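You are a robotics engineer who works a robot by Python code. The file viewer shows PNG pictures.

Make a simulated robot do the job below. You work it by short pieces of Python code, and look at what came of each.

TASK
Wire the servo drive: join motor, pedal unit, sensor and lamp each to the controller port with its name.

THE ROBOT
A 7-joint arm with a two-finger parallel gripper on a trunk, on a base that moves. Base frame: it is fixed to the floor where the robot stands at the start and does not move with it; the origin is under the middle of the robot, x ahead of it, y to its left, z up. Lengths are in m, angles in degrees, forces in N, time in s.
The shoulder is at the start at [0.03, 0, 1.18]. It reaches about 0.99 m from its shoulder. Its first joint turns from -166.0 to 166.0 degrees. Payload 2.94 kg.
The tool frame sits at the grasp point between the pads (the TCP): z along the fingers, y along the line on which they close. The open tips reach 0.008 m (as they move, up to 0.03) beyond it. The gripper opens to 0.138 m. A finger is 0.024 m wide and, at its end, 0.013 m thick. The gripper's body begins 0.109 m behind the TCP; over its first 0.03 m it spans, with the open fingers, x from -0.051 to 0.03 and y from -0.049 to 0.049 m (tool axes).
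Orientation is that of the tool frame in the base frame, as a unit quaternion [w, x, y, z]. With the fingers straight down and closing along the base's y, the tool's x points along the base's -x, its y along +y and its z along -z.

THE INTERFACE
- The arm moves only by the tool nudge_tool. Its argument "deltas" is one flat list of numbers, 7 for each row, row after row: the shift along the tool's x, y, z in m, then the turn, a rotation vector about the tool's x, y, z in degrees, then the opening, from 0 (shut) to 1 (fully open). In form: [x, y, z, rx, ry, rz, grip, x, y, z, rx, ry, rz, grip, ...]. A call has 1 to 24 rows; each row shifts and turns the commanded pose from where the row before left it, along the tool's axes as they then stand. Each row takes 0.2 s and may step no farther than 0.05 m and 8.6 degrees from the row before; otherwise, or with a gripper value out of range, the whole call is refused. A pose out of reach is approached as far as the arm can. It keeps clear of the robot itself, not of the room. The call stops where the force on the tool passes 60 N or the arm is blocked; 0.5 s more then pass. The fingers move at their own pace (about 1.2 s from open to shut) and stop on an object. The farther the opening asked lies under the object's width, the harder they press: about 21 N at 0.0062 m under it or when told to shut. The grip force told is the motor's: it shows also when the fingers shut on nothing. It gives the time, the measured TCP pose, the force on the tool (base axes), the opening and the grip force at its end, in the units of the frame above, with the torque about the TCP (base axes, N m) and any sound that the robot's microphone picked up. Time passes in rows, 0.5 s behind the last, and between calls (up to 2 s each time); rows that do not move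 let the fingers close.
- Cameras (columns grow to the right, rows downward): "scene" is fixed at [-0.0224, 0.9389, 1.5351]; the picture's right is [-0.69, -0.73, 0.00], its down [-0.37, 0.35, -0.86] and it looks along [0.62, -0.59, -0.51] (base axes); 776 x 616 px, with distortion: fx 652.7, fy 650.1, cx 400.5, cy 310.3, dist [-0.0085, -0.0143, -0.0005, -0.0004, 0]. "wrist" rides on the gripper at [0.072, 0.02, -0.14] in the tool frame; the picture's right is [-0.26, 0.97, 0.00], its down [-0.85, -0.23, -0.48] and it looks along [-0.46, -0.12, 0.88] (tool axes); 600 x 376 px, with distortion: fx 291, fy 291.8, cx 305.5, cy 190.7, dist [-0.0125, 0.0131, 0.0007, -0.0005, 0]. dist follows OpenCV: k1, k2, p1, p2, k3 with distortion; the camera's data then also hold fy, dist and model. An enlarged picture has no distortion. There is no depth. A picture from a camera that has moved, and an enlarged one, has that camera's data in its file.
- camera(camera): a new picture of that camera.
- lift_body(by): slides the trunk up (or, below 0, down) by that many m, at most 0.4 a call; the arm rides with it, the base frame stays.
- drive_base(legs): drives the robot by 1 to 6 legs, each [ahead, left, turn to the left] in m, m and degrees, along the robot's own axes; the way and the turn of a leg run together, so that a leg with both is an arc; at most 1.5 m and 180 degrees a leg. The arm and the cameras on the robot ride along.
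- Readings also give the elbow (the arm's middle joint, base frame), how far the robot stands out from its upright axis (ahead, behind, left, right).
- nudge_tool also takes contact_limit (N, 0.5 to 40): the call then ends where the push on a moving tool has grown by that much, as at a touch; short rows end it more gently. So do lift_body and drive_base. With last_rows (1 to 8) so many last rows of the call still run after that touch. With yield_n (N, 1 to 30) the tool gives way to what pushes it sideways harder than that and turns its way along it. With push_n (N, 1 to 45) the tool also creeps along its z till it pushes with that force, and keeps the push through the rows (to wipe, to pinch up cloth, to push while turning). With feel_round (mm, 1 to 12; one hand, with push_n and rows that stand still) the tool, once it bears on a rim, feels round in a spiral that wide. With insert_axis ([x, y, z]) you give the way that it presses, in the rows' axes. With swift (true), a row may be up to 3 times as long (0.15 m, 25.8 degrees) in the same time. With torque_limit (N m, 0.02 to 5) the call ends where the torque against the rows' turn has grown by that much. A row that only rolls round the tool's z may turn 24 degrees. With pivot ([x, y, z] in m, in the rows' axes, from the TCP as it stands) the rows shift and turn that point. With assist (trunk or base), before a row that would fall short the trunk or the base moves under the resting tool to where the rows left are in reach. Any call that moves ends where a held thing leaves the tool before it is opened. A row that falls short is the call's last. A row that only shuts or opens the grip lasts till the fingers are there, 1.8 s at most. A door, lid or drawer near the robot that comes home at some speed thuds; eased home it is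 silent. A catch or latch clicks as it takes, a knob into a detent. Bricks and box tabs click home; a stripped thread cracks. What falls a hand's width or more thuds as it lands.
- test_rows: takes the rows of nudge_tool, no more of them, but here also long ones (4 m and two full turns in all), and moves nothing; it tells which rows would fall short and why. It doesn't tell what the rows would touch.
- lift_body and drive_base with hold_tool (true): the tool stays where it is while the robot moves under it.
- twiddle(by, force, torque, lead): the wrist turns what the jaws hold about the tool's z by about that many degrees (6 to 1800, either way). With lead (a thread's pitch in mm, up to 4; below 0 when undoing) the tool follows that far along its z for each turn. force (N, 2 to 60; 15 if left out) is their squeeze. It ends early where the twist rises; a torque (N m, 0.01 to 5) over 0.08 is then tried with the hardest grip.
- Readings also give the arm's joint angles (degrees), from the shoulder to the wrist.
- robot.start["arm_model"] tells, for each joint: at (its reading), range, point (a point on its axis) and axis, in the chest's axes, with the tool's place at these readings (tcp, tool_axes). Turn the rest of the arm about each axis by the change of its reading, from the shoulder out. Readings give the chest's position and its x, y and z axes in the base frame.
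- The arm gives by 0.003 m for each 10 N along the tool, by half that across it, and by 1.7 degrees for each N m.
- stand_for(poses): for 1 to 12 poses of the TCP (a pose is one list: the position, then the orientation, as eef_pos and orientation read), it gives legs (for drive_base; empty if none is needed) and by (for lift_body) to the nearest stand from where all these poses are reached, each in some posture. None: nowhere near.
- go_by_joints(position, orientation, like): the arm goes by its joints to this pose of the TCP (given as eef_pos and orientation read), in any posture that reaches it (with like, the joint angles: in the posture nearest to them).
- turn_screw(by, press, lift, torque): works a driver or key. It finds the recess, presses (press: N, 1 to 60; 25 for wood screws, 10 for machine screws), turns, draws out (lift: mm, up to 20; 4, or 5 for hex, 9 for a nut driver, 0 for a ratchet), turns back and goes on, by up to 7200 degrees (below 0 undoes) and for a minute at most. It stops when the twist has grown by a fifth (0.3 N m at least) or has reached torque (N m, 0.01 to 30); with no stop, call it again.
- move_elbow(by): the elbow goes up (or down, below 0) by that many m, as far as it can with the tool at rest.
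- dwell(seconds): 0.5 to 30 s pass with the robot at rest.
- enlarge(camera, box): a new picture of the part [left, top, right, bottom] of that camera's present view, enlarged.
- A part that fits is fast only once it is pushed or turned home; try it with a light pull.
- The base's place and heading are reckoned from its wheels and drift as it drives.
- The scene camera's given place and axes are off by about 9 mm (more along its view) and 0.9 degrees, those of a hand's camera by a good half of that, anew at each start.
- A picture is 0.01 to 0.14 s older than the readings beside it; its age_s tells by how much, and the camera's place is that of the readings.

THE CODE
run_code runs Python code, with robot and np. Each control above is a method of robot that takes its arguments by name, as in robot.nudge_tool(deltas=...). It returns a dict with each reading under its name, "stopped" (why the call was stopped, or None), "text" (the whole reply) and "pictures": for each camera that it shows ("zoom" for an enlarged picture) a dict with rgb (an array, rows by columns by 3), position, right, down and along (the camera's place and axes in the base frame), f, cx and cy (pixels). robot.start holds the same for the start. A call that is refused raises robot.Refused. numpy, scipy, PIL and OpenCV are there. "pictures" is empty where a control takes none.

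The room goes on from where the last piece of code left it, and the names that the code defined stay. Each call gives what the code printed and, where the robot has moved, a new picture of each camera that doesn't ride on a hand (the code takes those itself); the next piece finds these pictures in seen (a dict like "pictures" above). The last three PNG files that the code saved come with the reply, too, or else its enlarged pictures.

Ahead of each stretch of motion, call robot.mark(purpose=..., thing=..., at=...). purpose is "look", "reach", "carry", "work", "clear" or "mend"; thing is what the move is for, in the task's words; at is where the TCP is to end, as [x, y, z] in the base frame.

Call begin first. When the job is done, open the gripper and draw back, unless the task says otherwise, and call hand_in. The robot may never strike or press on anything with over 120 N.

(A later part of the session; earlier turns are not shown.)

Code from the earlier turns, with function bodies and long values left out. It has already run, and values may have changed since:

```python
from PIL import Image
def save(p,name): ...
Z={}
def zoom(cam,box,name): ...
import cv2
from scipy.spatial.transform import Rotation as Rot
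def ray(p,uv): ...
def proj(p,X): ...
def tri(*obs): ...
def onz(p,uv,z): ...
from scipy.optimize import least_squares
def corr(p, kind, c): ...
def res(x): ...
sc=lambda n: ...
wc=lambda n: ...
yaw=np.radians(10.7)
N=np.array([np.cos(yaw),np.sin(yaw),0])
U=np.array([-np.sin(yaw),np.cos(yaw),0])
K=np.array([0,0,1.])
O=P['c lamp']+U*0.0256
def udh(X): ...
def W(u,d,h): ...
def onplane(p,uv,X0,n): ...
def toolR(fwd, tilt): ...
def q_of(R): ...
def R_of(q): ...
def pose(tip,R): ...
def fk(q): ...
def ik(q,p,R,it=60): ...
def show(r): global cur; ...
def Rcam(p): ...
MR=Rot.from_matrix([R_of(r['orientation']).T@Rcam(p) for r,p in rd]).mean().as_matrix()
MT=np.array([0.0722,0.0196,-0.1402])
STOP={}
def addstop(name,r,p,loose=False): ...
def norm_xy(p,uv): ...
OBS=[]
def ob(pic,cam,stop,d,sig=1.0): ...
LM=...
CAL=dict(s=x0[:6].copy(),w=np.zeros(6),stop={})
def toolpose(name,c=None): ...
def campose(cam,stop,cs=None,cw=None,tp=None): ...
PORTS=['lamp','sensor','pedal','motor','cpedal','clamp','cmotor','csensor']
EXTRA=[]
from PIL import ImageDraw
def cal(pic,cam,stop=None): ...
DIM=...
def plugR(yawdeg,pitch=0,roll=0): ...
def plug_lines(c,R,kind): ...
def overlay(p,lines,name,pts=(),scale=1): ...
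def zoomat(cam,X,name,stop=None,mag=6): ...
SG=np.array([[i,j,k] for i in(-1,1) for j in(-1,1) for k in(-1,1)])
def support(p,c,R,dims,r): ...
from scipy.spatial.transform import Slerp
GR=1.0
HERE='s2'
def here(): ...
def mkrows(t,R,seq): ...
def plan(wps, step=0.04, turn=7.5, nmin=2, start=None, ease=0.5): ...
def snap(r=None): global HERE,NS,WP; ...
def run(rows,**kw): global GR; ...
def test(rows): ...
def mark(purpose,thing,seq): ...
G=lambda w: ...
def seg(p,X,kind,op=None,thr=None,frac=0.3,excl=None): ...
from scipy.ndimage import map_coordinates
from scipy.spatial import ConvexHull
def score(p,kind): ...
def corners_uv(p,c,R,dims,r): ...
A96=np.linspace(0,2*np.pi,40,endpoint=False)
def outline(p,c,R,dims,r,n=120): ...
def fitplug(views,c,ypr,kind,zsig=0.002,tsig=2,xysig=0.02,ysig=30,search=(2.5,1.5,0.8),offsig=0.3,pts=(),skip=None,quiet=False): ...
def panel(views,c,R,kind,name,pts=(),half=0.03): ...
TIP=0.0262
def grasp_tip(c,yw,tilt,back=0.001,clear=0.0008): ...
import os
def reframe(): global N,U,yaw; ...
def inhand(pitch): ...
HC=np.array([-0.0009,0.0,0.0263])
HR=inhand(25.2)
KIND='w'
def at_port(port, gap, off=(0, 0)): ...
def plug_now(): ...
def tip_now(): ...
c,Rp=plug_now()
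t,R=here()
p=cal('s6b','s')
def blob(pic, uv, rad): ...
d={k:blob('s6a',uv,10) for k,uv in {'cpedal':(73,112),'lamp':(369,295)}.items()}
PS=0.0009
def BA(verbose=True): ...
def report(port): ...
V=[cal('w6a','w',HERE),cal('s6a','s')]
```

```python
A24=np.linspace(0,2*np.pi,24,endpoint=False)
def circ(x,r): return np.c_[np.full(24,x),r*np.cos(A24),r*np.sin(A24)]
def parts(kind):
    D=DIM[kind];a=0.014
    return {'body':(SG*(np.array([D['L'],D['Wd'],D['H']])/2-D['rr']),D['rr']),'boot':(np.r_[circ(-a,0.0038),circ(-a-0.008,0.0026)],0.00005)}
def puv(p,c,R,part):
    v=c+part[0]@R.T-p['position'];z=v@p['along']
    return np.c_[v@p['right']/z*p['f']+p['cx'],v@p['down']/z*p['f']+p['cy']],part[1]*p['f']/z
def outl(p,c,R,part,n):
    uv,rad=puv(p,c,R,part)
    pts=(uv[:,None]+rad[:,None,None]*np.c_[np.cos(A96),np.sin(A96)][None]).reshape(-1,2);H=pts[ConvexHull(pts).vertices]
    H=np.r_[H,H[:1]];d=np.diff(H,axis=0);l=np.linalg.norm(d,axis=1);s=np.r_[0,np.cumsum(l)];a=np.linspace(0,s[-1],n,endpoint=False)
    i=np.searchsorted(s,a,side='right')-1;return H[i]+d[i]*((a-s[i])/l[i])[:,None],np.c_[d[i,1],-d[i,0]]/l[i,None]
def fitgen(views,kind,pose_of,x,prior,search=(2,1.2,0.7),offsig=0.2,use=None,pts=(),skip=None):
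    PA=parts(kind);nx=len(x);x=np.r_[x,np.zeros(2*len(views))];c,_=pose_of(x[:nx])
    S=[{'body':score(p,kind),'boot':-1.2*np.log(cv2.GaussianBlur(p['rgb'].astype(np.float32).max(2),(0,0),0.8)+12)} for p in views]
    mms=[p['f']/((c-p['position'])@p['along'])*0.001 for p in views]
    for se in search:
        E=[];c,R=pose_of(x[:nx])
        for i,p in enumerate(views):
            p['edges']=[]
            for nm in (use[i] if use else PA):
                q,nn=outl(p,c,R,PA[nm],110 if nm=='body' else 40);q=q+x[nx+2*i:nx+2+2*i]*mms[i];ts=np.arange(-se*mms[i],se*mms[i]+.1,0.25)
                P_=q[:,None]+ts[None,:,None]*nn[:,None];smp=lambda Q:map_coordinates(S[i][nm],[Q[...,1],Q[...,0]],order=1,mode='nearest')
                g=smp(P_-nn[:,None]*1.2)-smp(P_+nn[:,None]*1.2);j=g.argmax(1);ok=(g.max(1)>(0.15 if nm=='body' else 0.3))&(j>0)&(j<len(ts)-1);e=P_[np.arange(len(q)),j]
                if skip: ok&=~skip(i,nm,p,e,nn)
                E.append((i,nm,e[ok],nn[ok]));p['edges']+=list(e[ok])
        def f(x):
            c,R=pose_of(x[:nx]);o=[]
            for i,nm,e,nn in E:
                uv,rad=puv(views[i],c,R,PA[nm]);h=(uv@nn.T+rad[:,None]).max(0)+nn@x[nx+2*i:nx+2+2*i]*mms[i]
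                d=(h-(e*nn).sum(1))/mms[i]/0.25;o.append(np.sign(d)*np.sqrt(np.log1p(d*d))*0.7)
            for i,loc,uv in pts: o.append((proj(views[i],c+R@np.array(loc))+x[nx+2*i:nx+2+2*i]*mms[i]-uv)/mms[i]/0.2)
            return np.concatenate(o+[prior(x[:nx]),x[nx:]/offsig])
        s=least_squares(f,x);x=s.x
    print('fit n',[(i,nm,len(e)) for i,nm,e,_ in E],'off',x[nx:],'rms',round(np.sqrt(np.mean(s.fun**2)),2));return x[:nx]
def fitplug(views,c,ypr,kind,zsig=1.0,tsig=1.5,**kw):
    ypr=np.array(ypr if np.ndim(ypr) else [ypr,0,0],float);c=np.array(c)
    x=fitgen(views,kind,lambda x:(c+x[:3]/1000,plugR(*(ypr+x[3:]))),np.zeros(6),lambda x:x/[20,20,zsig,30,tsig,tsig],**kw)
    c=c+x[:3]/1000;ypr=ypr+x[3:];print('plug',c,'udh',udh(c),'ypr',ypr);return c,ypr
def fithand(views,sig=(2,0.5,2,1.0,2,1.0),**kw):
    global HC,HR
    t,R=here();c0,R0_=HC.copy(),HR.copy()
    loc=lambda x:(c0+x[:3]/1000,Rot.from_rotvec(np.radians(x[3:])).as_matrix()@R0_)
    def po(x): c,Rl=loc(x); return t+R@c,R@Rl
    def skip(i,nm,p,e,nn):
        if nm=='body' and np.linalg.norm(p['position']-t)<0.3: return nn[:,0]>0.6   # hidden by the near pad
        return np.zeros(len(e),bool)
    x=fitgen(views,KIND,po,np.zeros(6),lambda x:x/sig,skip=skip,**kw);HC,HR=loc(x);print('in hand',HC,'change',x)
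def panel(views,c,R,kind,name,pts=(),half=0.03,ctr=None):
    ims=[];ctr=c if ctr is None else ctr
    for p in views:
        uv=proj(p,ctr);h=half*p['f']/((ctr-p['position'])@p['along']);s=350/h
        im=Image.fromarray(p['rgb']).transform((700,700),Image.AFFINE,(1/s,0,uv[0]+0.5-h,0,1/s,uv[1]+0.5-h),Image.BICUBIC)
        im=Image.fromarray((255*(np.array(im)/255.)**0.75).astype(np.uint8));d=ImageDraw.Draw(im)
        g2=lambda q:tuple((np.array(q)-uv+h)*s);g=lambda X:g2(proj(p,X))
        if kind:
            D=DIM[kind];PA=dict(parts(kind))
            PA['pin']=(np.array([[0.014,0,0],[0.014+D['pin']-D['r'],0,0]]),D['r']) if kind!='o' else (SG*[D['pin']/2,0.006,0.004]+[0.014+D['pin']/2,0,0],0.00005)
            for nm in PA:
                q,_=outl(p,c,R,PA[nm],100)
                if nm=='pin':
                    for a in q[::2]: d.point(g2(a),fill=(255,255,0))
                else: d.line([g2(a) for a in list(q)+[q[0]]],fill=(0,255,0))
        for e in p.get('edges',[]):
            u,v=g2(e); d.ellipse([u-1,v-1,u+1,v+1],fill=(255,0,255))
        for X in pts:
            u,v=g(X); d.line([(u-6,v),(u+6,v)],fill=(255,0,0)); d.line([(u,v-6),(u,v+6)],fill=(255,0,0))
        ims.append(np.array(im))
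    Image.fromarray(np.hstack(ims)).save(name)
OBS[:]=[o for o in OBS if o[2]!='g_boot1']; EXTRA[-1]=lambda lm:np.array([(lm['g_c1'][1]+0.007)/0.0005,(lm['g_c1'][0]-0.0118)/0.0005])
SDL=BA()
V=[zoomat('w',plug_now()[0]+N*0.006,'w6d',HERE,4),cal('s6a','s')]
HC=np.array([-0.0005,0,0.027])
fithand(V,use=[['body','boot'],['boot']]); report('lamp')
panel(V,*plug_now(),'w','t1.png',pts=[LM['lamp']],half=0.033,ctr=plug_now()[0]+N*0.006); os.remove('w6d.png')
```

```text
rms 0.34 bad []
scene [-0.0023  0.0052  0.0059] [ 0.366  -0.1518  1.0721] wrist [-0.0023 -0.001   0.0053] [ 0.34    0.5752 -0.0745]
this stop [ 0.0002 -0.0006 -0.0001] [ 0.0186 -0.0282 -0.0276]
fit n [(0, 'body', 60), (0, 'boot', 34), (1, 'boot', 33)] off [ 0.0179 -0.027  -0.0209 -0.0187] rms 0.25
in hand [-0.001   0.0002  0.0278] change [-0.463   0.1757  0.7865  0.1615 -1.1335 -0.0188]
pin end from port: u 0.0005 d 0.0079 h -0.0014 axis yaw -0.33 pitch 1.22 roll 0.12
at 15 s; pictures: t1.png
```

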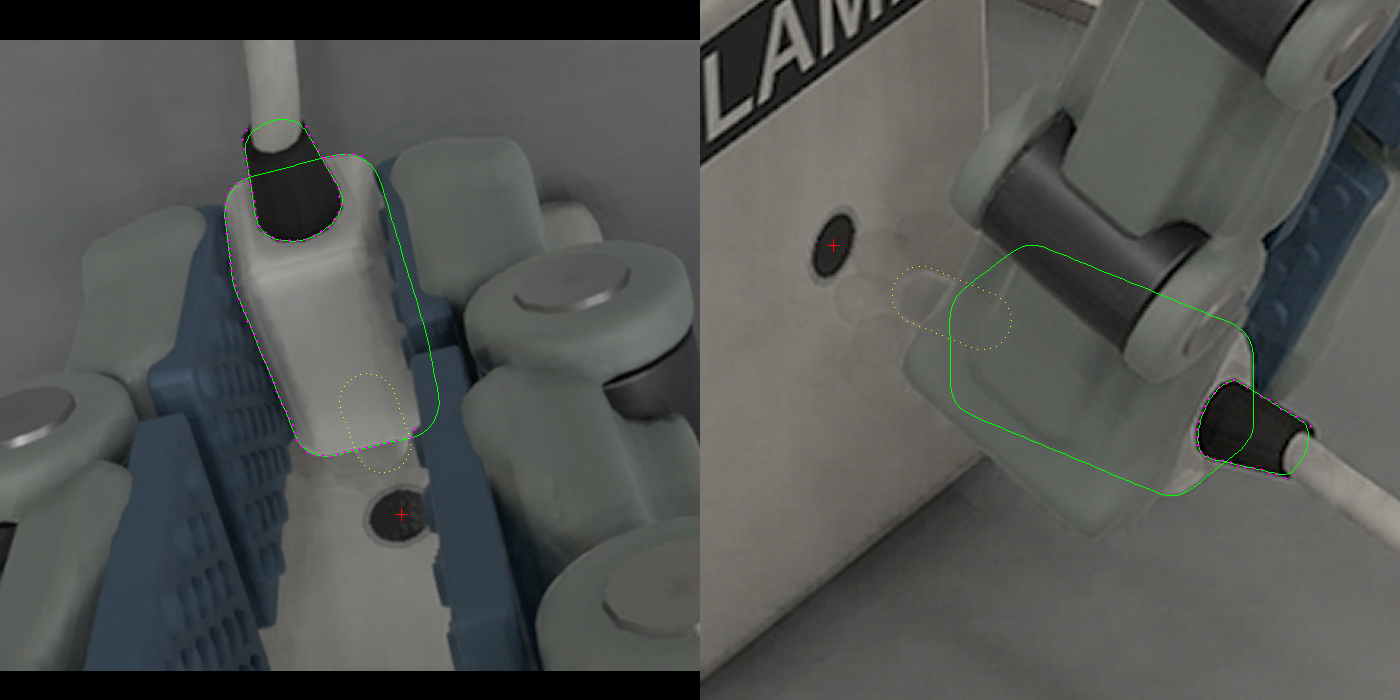

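```python
DIM['w']['r']=0.0024
def line_rows(targets,grip=0.0,start=None):
    t,R=start or here(); seq=[(p-Rr[:,2]*TIP,Rr,grip) for p,Rr in targets]
    return np.array(mkrows(t,R,seq)).reshape(-1,7),seq
HR=Slerp([0,1],Rot.from_matrix([inhand(25.2),HR]))(0.6).as_matrix()
gaps=[0.005,0.002,-0.001,-0.004,-0.007,-0.009,-0.011,-0.013]
rows,seq=line_rows([at_port('lamp',g) for g in gaps])
mark('work','lamp cable plug into lamp',seq); r=run(rows,contact_limit=10)
report('lamp')
```

```text
stop stopped in row 8: the force on the tool changed by as much as was asked; the commanded pose now lies on the row's line, as far along as the tool got t 17.2 tcp [0.6946 0.2937 0.905 ] udh [-0.1986  0.0317  0.0647] F [-3.5, 1.0, 2.8] T [0.01, 0.0, 0.03] w 0.0141 20.7 q [10.9, 26.9, 8.6, 95.1, 3.6, 35.0, -17.3]
["joints allow a turn about the tool's z of: [230.0, -200.0]", "stopped in row 8: the force on the tool changed by as much as was asked; the commanded pose now lies on the row's line, as far along as the tool got"]
s7 tip udh [-0.1991  0.0211  0.0405]
pin end from port: u -0.0000 d -0.0057 h 0.0002 axis yaw -0.12 pitch -0.45 roll -0.18
at 17 s; pictures: scene, w.png
```

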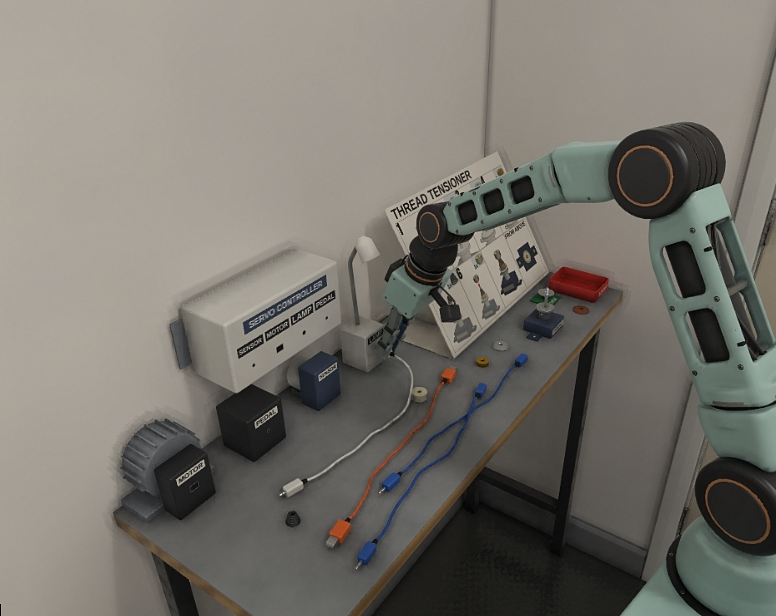

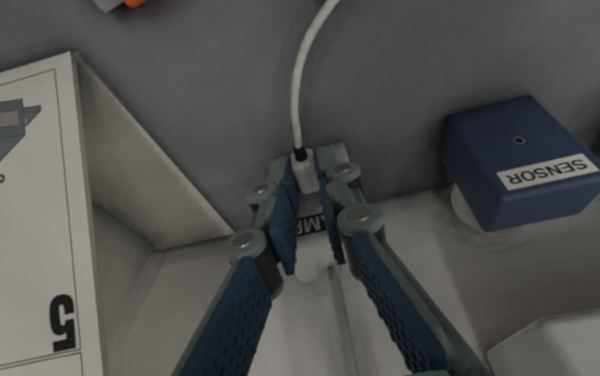

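```python
def look_port(port,fit=True,half=0.033):
    global V
    ctr=plug_now()[0]+N*0.006
    V=[zoomat('w',ctr,'wv',HERE,4),zoomat('s',ctr,'sv')]
    if fit: fithand(V,use=[['body','boot'],['boot']])
    report(port)
    panel(V,*plug_now(),KIND,'t1.png',pts=[LM[port]],half=half,ctr=ctr); os.remove('wv.png'); os.remove('sv.png')
look_port('lamp')
```

```text
fit n [(0, 'body', 61), (0, 'boot', 34), (1, 'boot', 34)] off [-0.0108 -0.0628 -0.0406 -0.0603] rms 0.25
in hand [-0.001   0.0002  0.0278] change [-0.0186  0.0189 -0.0265  0.1786 -0.3537 -0.2152]
pin end from port: u 0.0000 d -0.0057 h 0.0004 axis yaw 0.00 pitch -0.09 roll -0.44
at 17 s; pictures: t1.png
```

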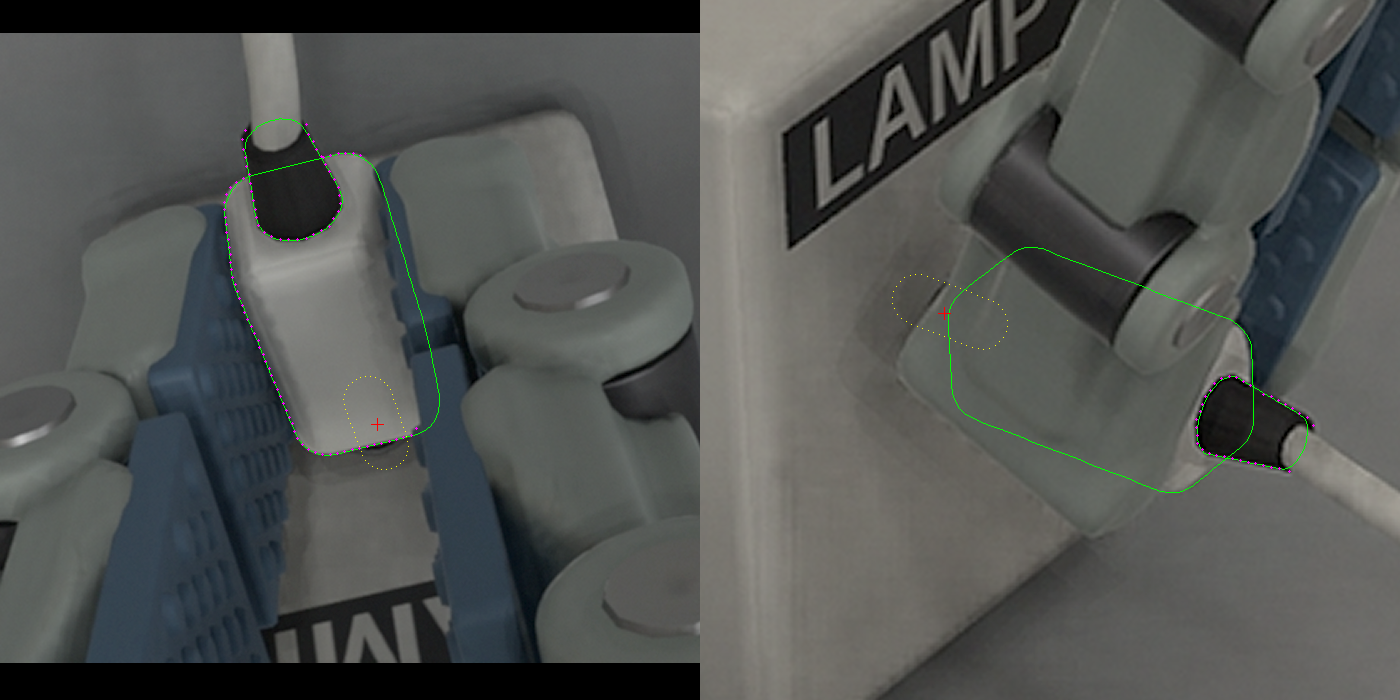

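```python
def push_rows(vecs,grip=0.0):
    t,R=here(); return np.array([list(R.T@np.array(v))+[0,0,0,grip] for v in vecs])
robot.mark(purpose='work',thing='lamp cable plug into lamp',at=[float(a) for a in here()[0]+N*0.0045])
r=run(push_rows([N*0.001+K*0.0001]*3+[N*0.001]*6),contact_limit=22)
look_port('lamp')
```

```text
stop None t 19.2 tcp [0.6991 0.2938 0.9054] udh [-0.1993  0.0273  0.0651] F [-12.2, -0.9, 0.1] T [0.01, 0.28, 0.04] w 0.0141 20.6 q [10.6, 27.9, 8.5, 93.4, 3.4, 36.3, -17.1]
["joints allow a turn about the tool's z of: [230.0, -200.0]", 'heard: snap']
s8 tip udh [-0.1984  0.0173  0.0408]
fit n [(0, 'body', 59), (0, 'boot', 34), (1, 'boot', 33)] off [-0.0172 -0.2052 -0.0952 -0.2002] rms 0.3
in hand [-0.001   0.0002  0.0275] change [ 0.0053 -0.0011 -0.2353  0.1298  0.4518 -0.0456]
pin end from port: u 0.0008 d -0.0094 h 0.0005 axis yaw 0.21 pitch -0.99 roll -0.38
at 19 s; pictures: scene, w.png, t1.png
```

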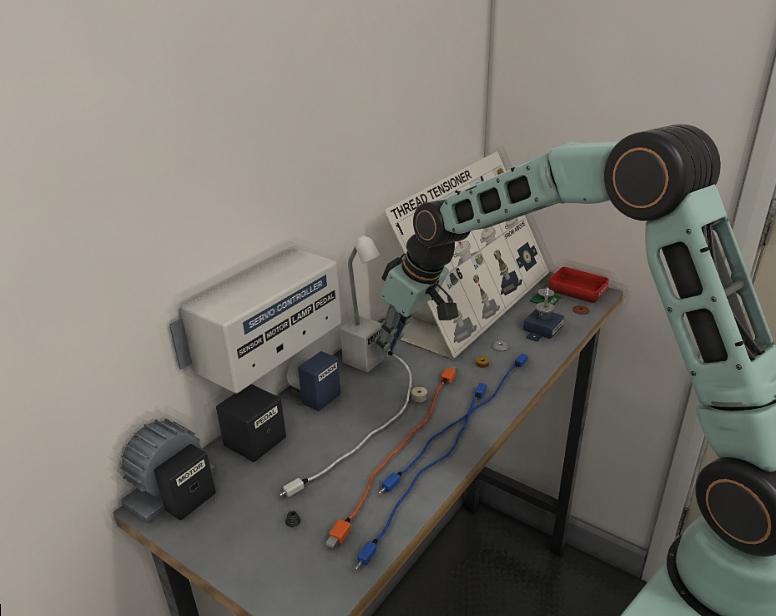

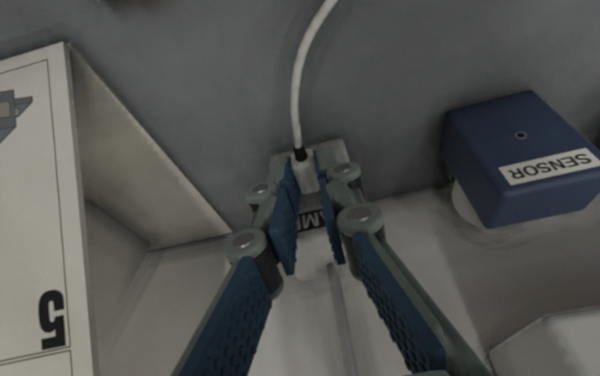

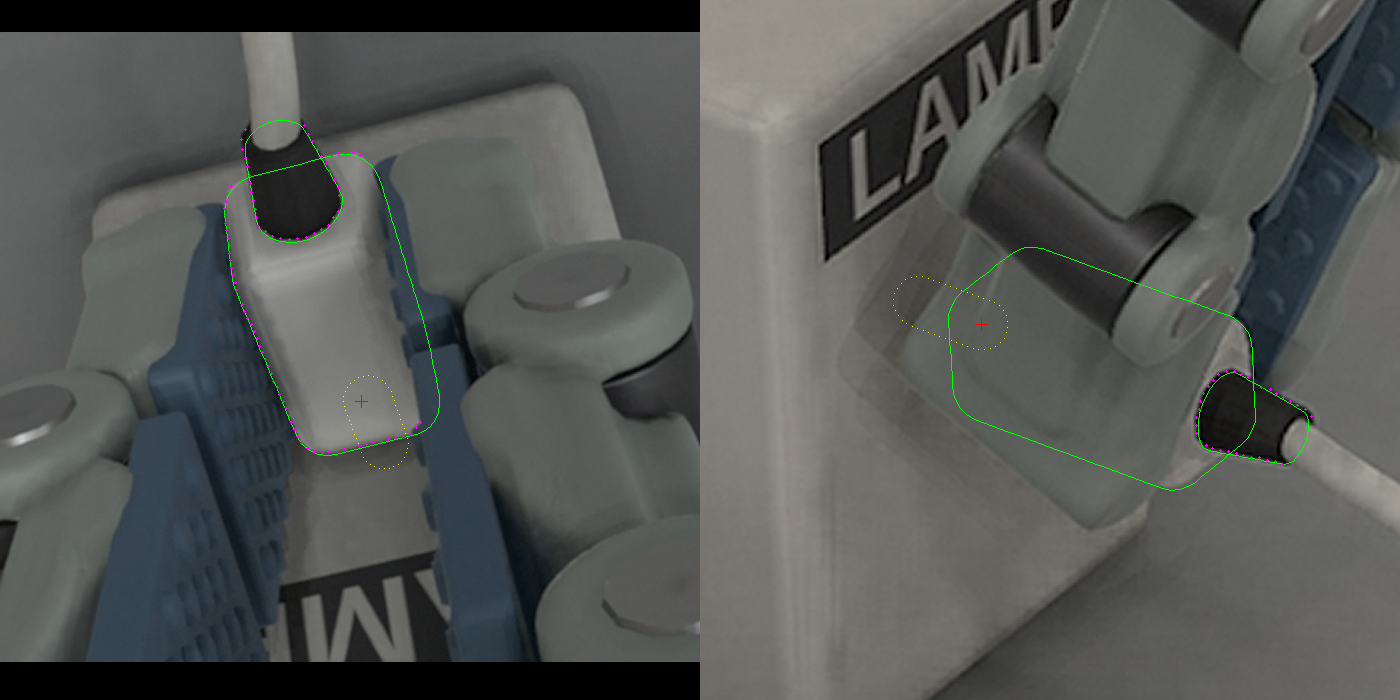

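```python
robot.mark(purpose='work',thing='lamp cable plug, light pull',at=[float(a) for a in here()[0]])
r=run(push_rows([-N*0.0025,-N*0.0025,-N*0.0015,N*0,N*0,N*0])); report('lamp')
```

```text
stop None t 20.5 tcp [0.6988 0.2938 0.9049] udh [-0.1992  0.0276  0.0646] F [1.6, 1.0, -2.3] T [-0.02, 0.01, 0.05] w 0.0141 21.2 q [11.0, 27.2, 8.8, 94.7, 3.7, 34.7, -17.5]
['mean force: [1.88, 1.82, -2.11]', "joints allow a turn about the tool's z of: [230.0, -200.0]"]
s9 tip udh [-0.1994  0.0164  0.0405]
pin end from port: u -0.0003 d -0.0103 h 0.0005 axis yaw 0.09 pitch -0.22 roll -0.44
at 21 s; pictures: scene, w.png
```

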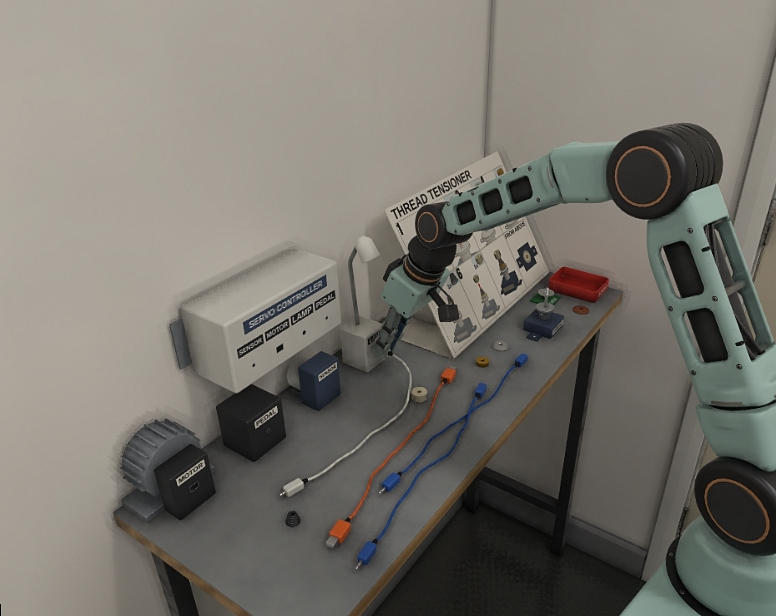

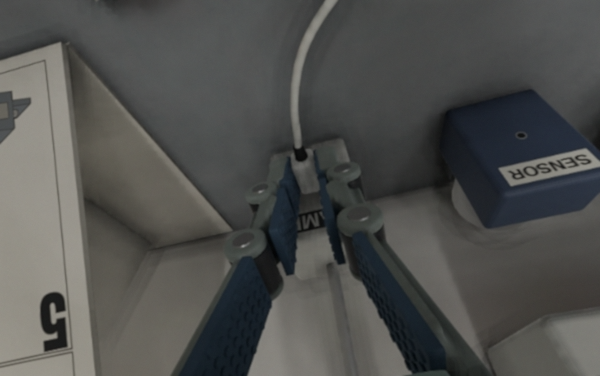

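```python
c0=LM['A2b']+plugR(-88)[:,0]*0.022; c0[2]=0.847
V=[cal('w1c','w','s1'),zoomat('s',c0,'sv')]
cA2,aA2=fitplug(V,c0,-88,'b',search=(4,2.5,1.2,0.7))
panel(V,cA2,plugR(*aA2),'b','t1.png'); os.remove('sv.png')
```

```text
fit n [(0, 'body', 103), (0, 'boot', 22), (1, 'body', 101), (1, 'boot', 30)] off [-0.1629 -0.0424 -0.1771  0.0848] rms 0.45
plug [0.5389 0.2281 0.8463] udh [-0.2335  0.197   0.006 ] ypr [-67.7982  -1.848    0.4866]
at 21 s; pictures: t1.png
```

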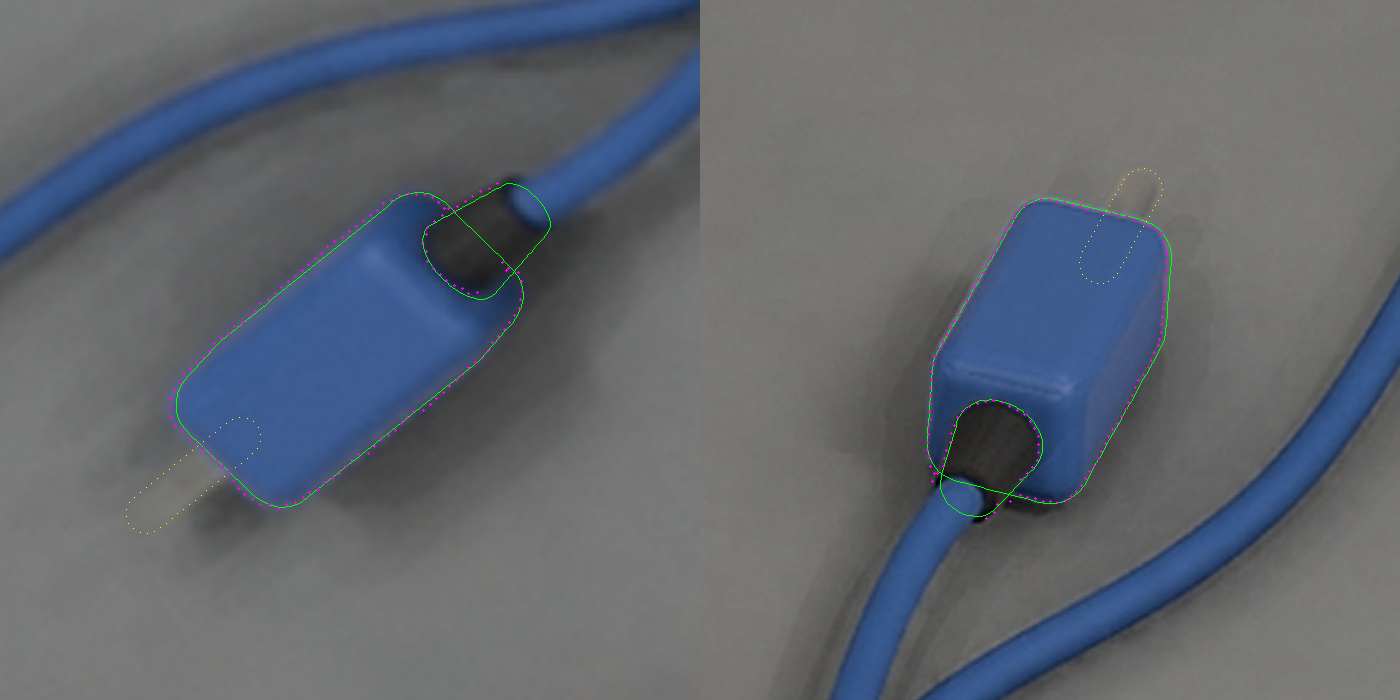

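```python
TIP=0.027; ZT=0.8392; O[2]=ZT
def grasp_tip(c,yw,tilt,back=0.0008,clear=0.0014):
    f=plugR(yw)[:,0]; p=np.array(c)-f*back; t=np.radians(tilt)
    p[2]=ZT+clear+0.012*np.sin(t)+0.0006*np.cos(t); return p,toolR(f,tilt)
def tipnow(): t,R=here(); return t+R[:,2]*TIP,R
def mixR(Ra,Rb,s): return Slerp([0,1],Rot.from_matrix([Ra,Rb]))(s).as_matrix()
def release(thing,op=0.024,back=0.035):
    global GR
    p,R=tipnow(); g=G(op); GR=g
    rows,seq=plan([(p-R[:,2]*back,R,g)],step=0.02,nmin=2)
    mark('clear',thing,seq); return run(np.r_[[[0,0,0,0,0,0,g]],rows])
pg,Rg=grasp_tip(cA2,aA2[0],25)
p0,R0_=tipnow(); g=G(0.022); GR=g
pre=pg-Rg[:,2]*0.012+K*0.018
rows,seq=plan([(p0-R0_[:,2]*0.035,R0_,g),(W(-0.215,0.12,0.085),mixR(R0_,Rg,0.5),g),(pre,Rg,g)],step=0.03)
rows=np.r_[[[0,0,0,0,0,0,g]],rows]; test(rows)
k=4
robot.mark(purpose='clear',thing='lamp cable plug',at=[float(a) for a in seq[k-2][0]])
r=robot.nudge_tool(deltas=[float(a) for a in rows[:1].ravel()]); show(r)
mark('reach','sensor cable plug',seq); r=run(rows[1:])
V=[zoomat('w',cA2,'wv',HERE,4),zoomat('s',cA2,'sv')]
cA2,aA2=fitplug(V[:1],cA2,aA2,'b',zsig=0.3,tsig=0.7)
panel(V,cA2,plugR(*aA2),'b','t1.png',half=0.04); os.remove('sv.png'); os.remove('wv.png')
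```

```text
13 rows; every row is in reach
stop None t 21.1 tcp [0.6994 0.2921 0.9056] udh [-0.201   0.0273  0.0664] F [-0.4, 0.4, -0.3] T [-0.05, -0.03, 0.02] w 0.0222 0.0 q [11.1, 27.1, 8.8, 94.7, 3.8, 34.8, -17.6]
stop None t 23.9 tcp [0.5308 0.2434 0.9006] udh [-0.217   0.2021  0.0614] F [0.2, 0.2, 0.3] T [-0.01, -0.02, 0.01] w 0.0222 0.0 q [-19.8, 14.1, -16.0, 116.2, -28.9, 45.9, 92.2]
["joints allow a turn about the tool's z of: [160.0, -270.0]"]
s10 tip udh [-0.2286  0.1998  0.0365]
fit n [(0, 'body', 95), (0, 'boot', 30)] off [0.0021 0.0175] rms 0.35
plug [0.5396 0.2282 0.8463] udh [-0.2336  0.1963  0.0071] ypr [-67.1206  -1.4895   0.4068]
at 24 s; pictures: scene, w.png, t1.png
```

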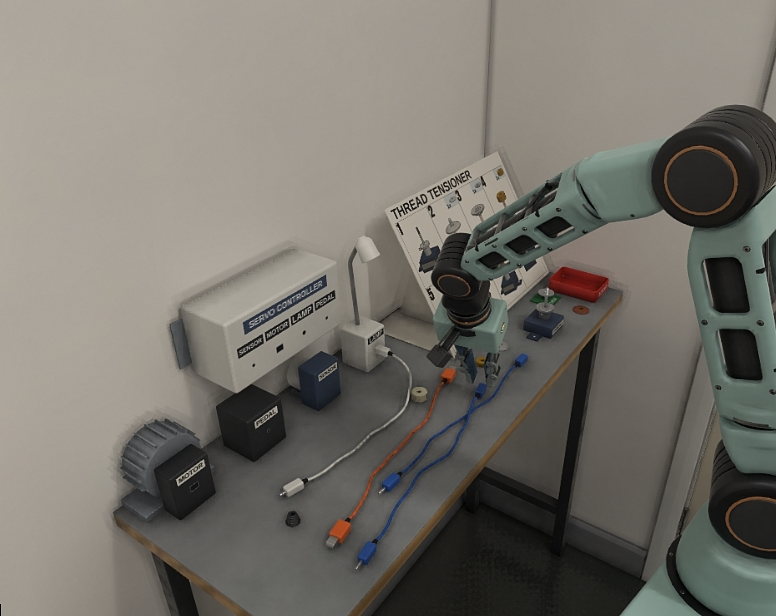

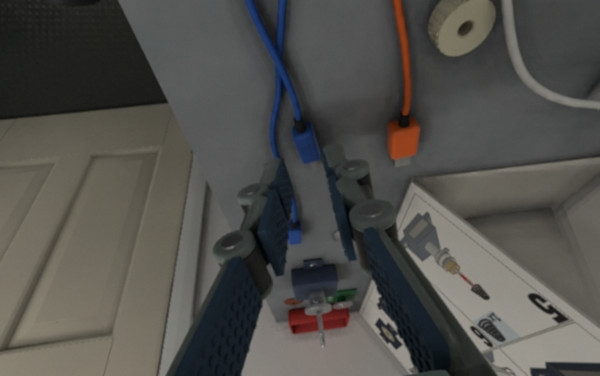

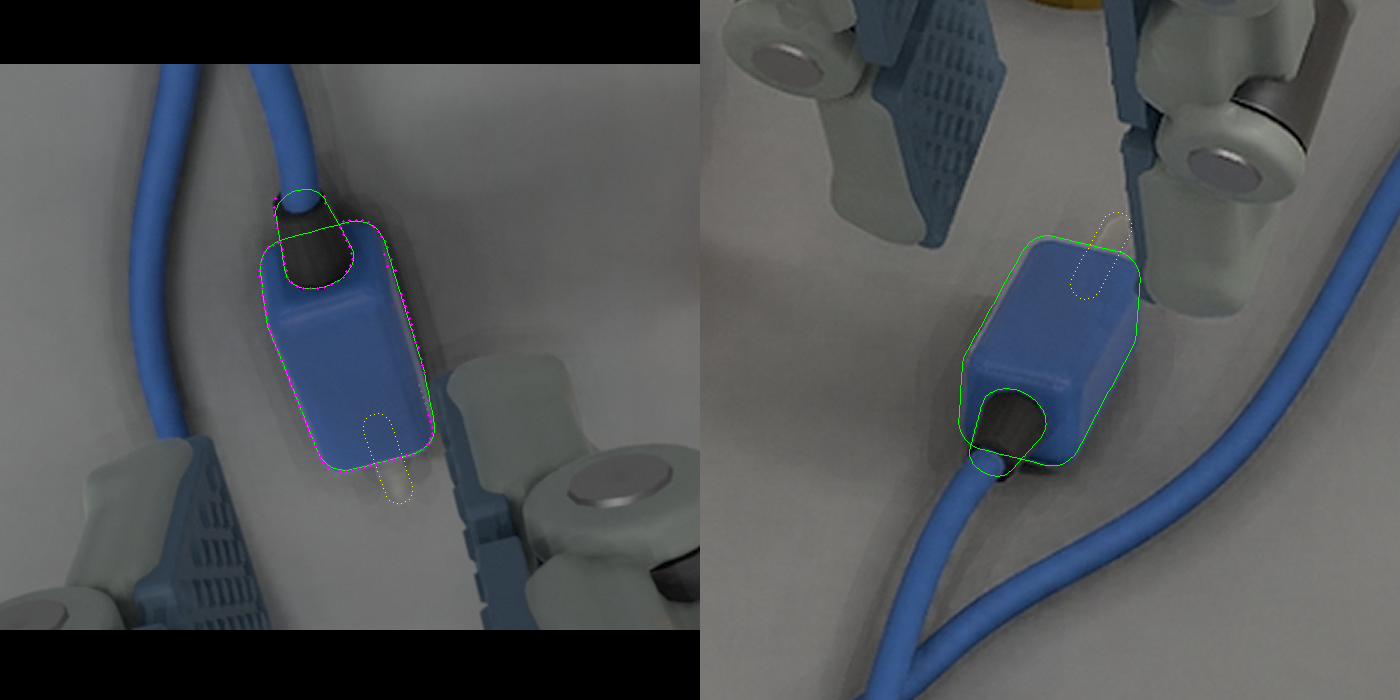

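```python
def unpanel(p,ctr,half,xy):
    uv=proj(p,ctr);h=half*p['f']/((ctr-p['position'])@p['along']);return np.array(xy)/(350/h)+uv-h
Rp=plugR(aA2[0])
for xy in [(178,100),(150,230),(146,300),(155,370),(170,430)]:
    print(Rp.T@(onz(V[0],unpanel(V[0],cA2,0.04,xy),ZT+0.002)-cA2))
def seatcheck(port,kind,name='t2.png'):
    c=LM[port]-N*0.0141; v=[zoomat('s',c,'sv')]; c2,a2=fitplug(v,c,np.degrees(yaw),kind,zsig=0.3,tsig=2,offsig=0.05)
    panel(v,c,np.array([N,U,K]).T,kind,name,pts=[LM[port]]); os.remove('sv.png'); e=c2-c; print('off the seated place: u %.4f d %.4f h %.4f'%(e@U,-e@N,e[2]))
seatcheck('lamp','w')
```

```text
[-0.0347 -0.0088 -0.0051]
[-0.02   -0.0169 -0.0051]
[-0.0107 -0.0206 -0.0051]
[-0.0002 -0.0231 -0.0051]
[ 0.01   -0.0247 -0.0051]
fit n [(0, 'body', 90), (0, 'boot', 34)] off [0.     0.0013] rms 0.4
plug [0.7113 0.2961 0.8793] udh [-0.1994  0.0148  0.0401] ypr [10.3695 -0.5963 -0.5168]
off the seated place: u -0.0004 d -0.0004 h -0.0001
at 24 s; pictures: t2.png
```

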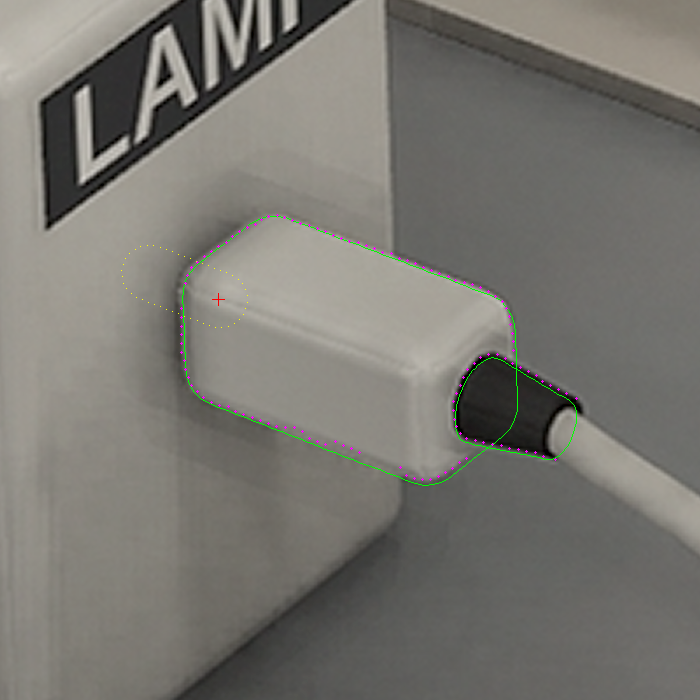

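```python
def grasp(c,yw,tilt,kind,thing,op=0.022,side=0.0,clear=0.0014,back=0.0008,limit=4):
    global KIND,HC,HR
    pg,Rg=grasp_tip(c,yw,tilt,back,clear); ps=pg+Rg[:,1]*side; g=G(op)
    rows,seq=plan([(ps+K*0.012-Rg[:,2]*0.003,Rg,g),(ps,Rg,g)],step=0.012)
    mark('reach',thing,seq); r=robot.nudge_tool(deltas=[float(a) for a in rows.ravel()],contact_limit=limit); show(r)
    if r['stopped']:
        globals()['GR']=g; save(snap(r),'w.png'); return False
    r=run([0,0,0,0,0,0,0]); KIND=kind; t,R=here(); HC=R.T@(np.r_[c[:2],ZT+0.0071]-t); HC[1]=0; HR=inhand(tilt); print('in hand',HC)
    return True
ok=grasp(cA2,-67.4,25,'b','sensor cable plug',op=0.0188,side=0.0008,clear=0.002)
if ok:
    V=[zoomat('w',plug_now()[0],'wv',HERE,4),zoomat('s',plug_now()[0],'sv')]
    fithand(V,use=[['body','boot'],['boot']]); panel(V,*plug_now(),KIND,'t1.png',half=0.035); os.remove('sv.png'); os.remove('wv.png')
```

```text
stop stopped in row 3: the force on the tool changed by as much as was asked; the commanded pose now lies on the row's line, as far along as the tool got t 25.9 tcp [0.5348 0.2387 0.874 ] udh [-0.2224  0.199   0.0348] F [0.4, -0.5, 1.0] T [-0.05, 0.02, -0.03] w 0.0192 0.1 q [-18.8, 17.2, -16.2, 117.1, -28.7, 41.5, 92.1]
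s11 tip udh [-0.2339  0.1964  0.0101]
at 26 s; pictures: scene, w.png
```

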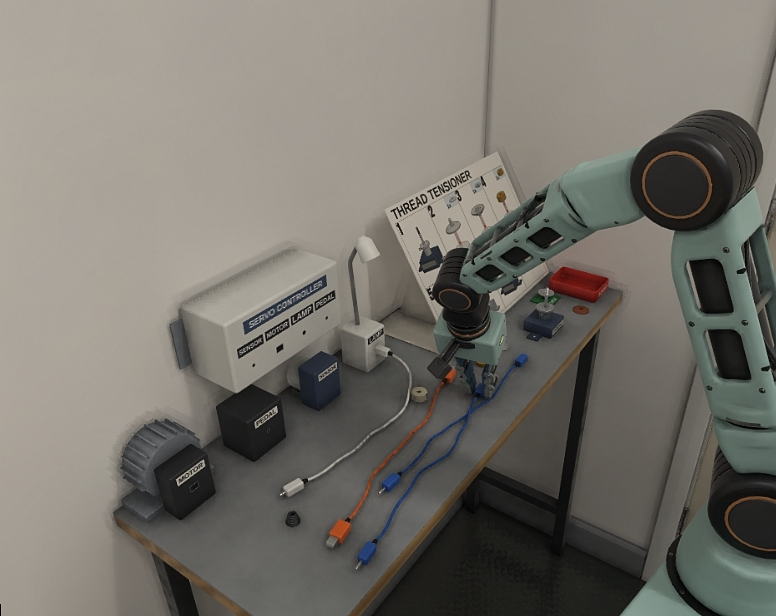

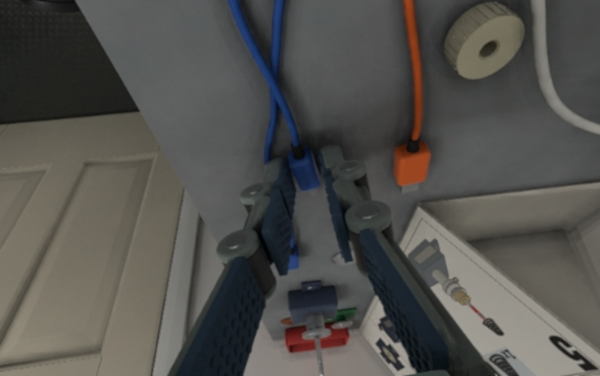

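```python
V=[zoomat('w',cA2,'wv',HERE,4),zoomat('s',cA2,'sv')]
c_,a_=fitplug(V[:1],cA2,aA2,'b',zsig=0.3,tsig=0.7)
panel(V,c_,plugR(*a_),'b','t1.png',half=0.04); os.remove('sv.png'); os.remove('wv.png')
t,R=here(); print(R.T@(c_-t))
```

```text
fit n [(0, 'body', 97), (0, 'boot', 30)] off [0.0024 0.0308] rms 0.4
plug [0.5392 0.2265 0.8464] udh [-0.2352  0.197   0.0072] ypr [-67.0265  -1.2742   0.2198]
[ 0.0002 -0.0008  0.0302]
at 26 s; pictures: t1.png
```

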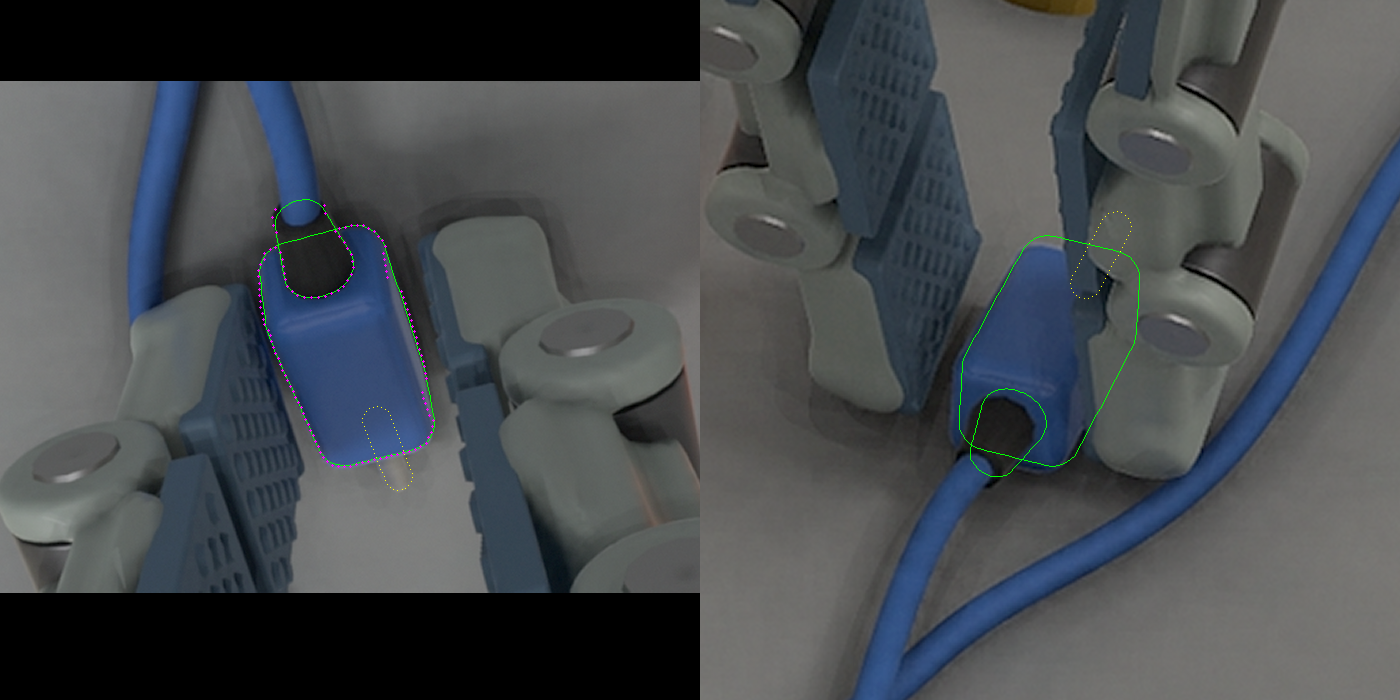

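```python
t,R=here(); f=plugR(-67.2)[:,0]; g=G(0.0158)
robot.mark(purpose='reach',thing='sensor cable plug',at=[float(a) for a in t-K*0.003])
r=run(push_rows([R[:,1]*0.0008+f*0.001,-K*0.0015,-K*0.0015],grip=g),contact_limit=5)
r=run([0,0,0,0,0,0,0]); KIND='b'; t,R=here(); HC=R.T@(c_-t); HC[1]=0; HR=inhand(25); print(HC)
V=[zoomat('w',plug_now()[0],'wv',HERE,4),zoomat('s',plug_now()[0],'sv')]
fithand(V,use=[['body','boot'],['boot']]); panel(V,*plug_now(),KIND,'t1.png',half=0.035); os.remove('sv.png'); os.remove('wv.png')
```

```text
stop None t 26.8 tcp [0.5367 0.2391 0.8717] udh [-0.2223  0.1971  0.0325] F [-0.2, -0.1, 1.0] T [-0.04, 0.04, 0.0] w 0.016 0.1 q [-18.7, 17.7, -16.3, 116.9, -28.7, 41.2, 92.2]
["joints allow a turn about the tool's z of: [160.0, -280.0]"]
s12 tip udh [-0.2331  0.1944  0.0066]
stop None t 27.4 tcp [0.5367 0.2391 0.8717] udh [-0.2223  0.1971  0.0325] F [0.7, 0.2, 0.5] T [-0.03, -0.01, 0.01] w 0.0141 21.0 q [-18.8, 17.7, -16.3, 117.0, -28.7, 41.2, 92.3]
['mean force: [-0.3, -0.2, 0.9]', "joints allow a turn about the tool's z of: [160.0, -280.0]"]
s13 tip udh [-0.2331  0.1944  0.0066]
[-0.0016  0.      0.0271]
fit n [(0, 'body', 61), (0, 'boot', 30), (1, 'boot', 30)] off [-0.0461 -0.0156 -0.0266 -0.0152] rms 0.36
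in hand [-0.0002 -0.      0.0267] change [ 1.4305 -0.0362 -0.3603  0.2426  1.3337  0.3063]
at 27 s; pictures: scene, w.png, t1.png
```

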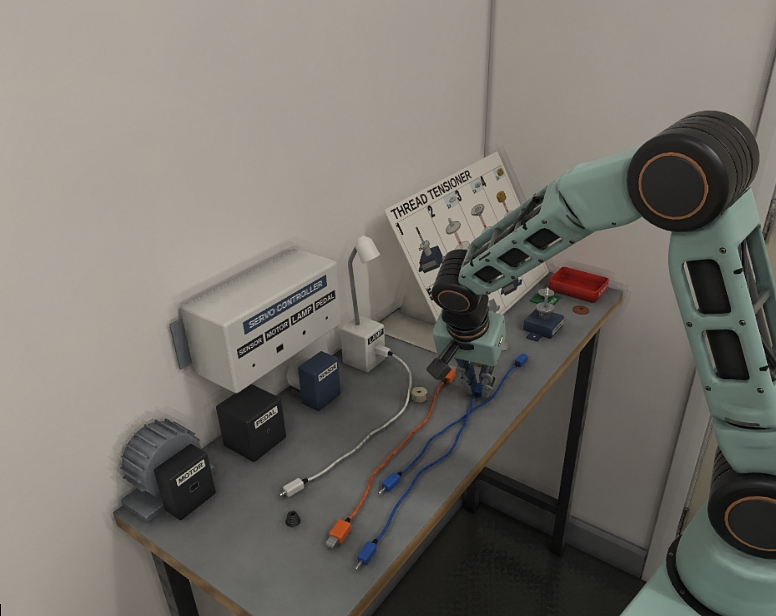

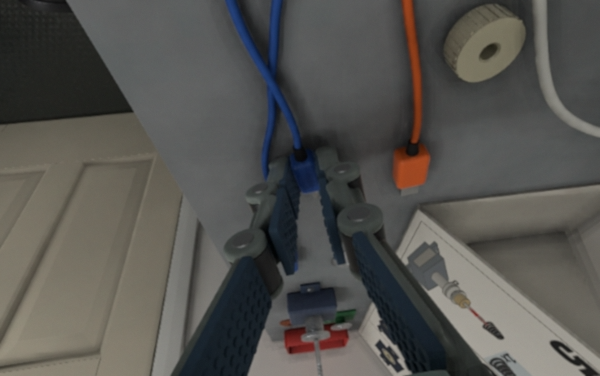

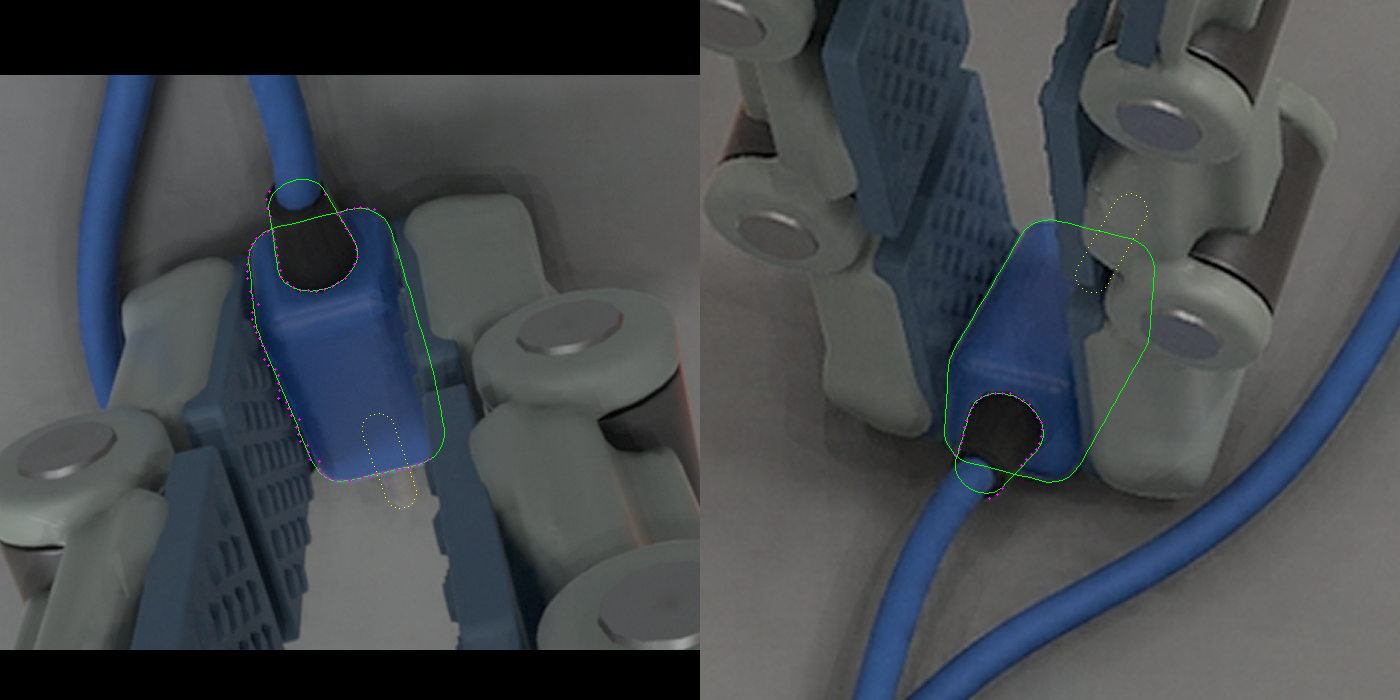

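```python
HR=mixR(inhand(25),HR,0.7)
pe,Re=at_port('sensor',0.007); p0,R0_=tipnow()
rows,seq=plan([(p0+K*0.025+U*0.004,mixR(R0_,Re,0.05),0),(W(-0.145,0.14,0.075),mixR(R0_,Re,0.5),0),(pe-N*0.025+K*0.01-U*0.006,mixR(R0_,Re,0.92),0),(pe,Re,0)],step=0.025,turn=7); test(rows)
mark('carry','sensor cable plug',seq); r=run(rows)
def auto_obs(ports=(),screws=True,sig=0.8):
    # screws on the hand in the scene picture, free round sockets in the wrist picture
    t,R=here()
    if screws:
        ks=['g_u1','g_u2','g_l1','g_l2']; p=zoomat('s',t+R@np.array([0,0.048,-0.143]),'sc'+HERE); os.remove('sc'+HERE+'.png'); d={}
        for k in ks:
            uv=proj(p,t+R@LM[k]); b=blob('sc'+HERE,uv,9); b=blob('sc'+HERE,b,7); print(k,np.round(np.array(b)-uv,1),end=' ')
            if np.linalg.norm(np.array(b)-uv)<9: d[k]=b
        ob('sc'+HERE,'s',HERE,d,sig); print()
look_port('sensor',fit=False)
```

```text
12 rows; every row is in reach
stop None t 30.3 tcp [0.6555 0.419  0.9031] udh [-0.0681  0.0464  0.0639] F [0.1, 0.9, 0.3] T [-0.01, -0.01, -0.01] w 0.0141 20.4 q [-3.7, 21.5, 7.9, 104.6, -5.0, 28.5, 3.4]
["joints allow a turn about the tool's z of: [220.0, -220.0]"]
s14 tip udh [-0.0679  0.0354  0.0389]
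pin end from port: u 0.0007 d 0.0060 h -0.0012 axis yaw -0.08 pitch -0.18 roll 0.38
at 30 s; pictures: scene, w.png, t1.png
```

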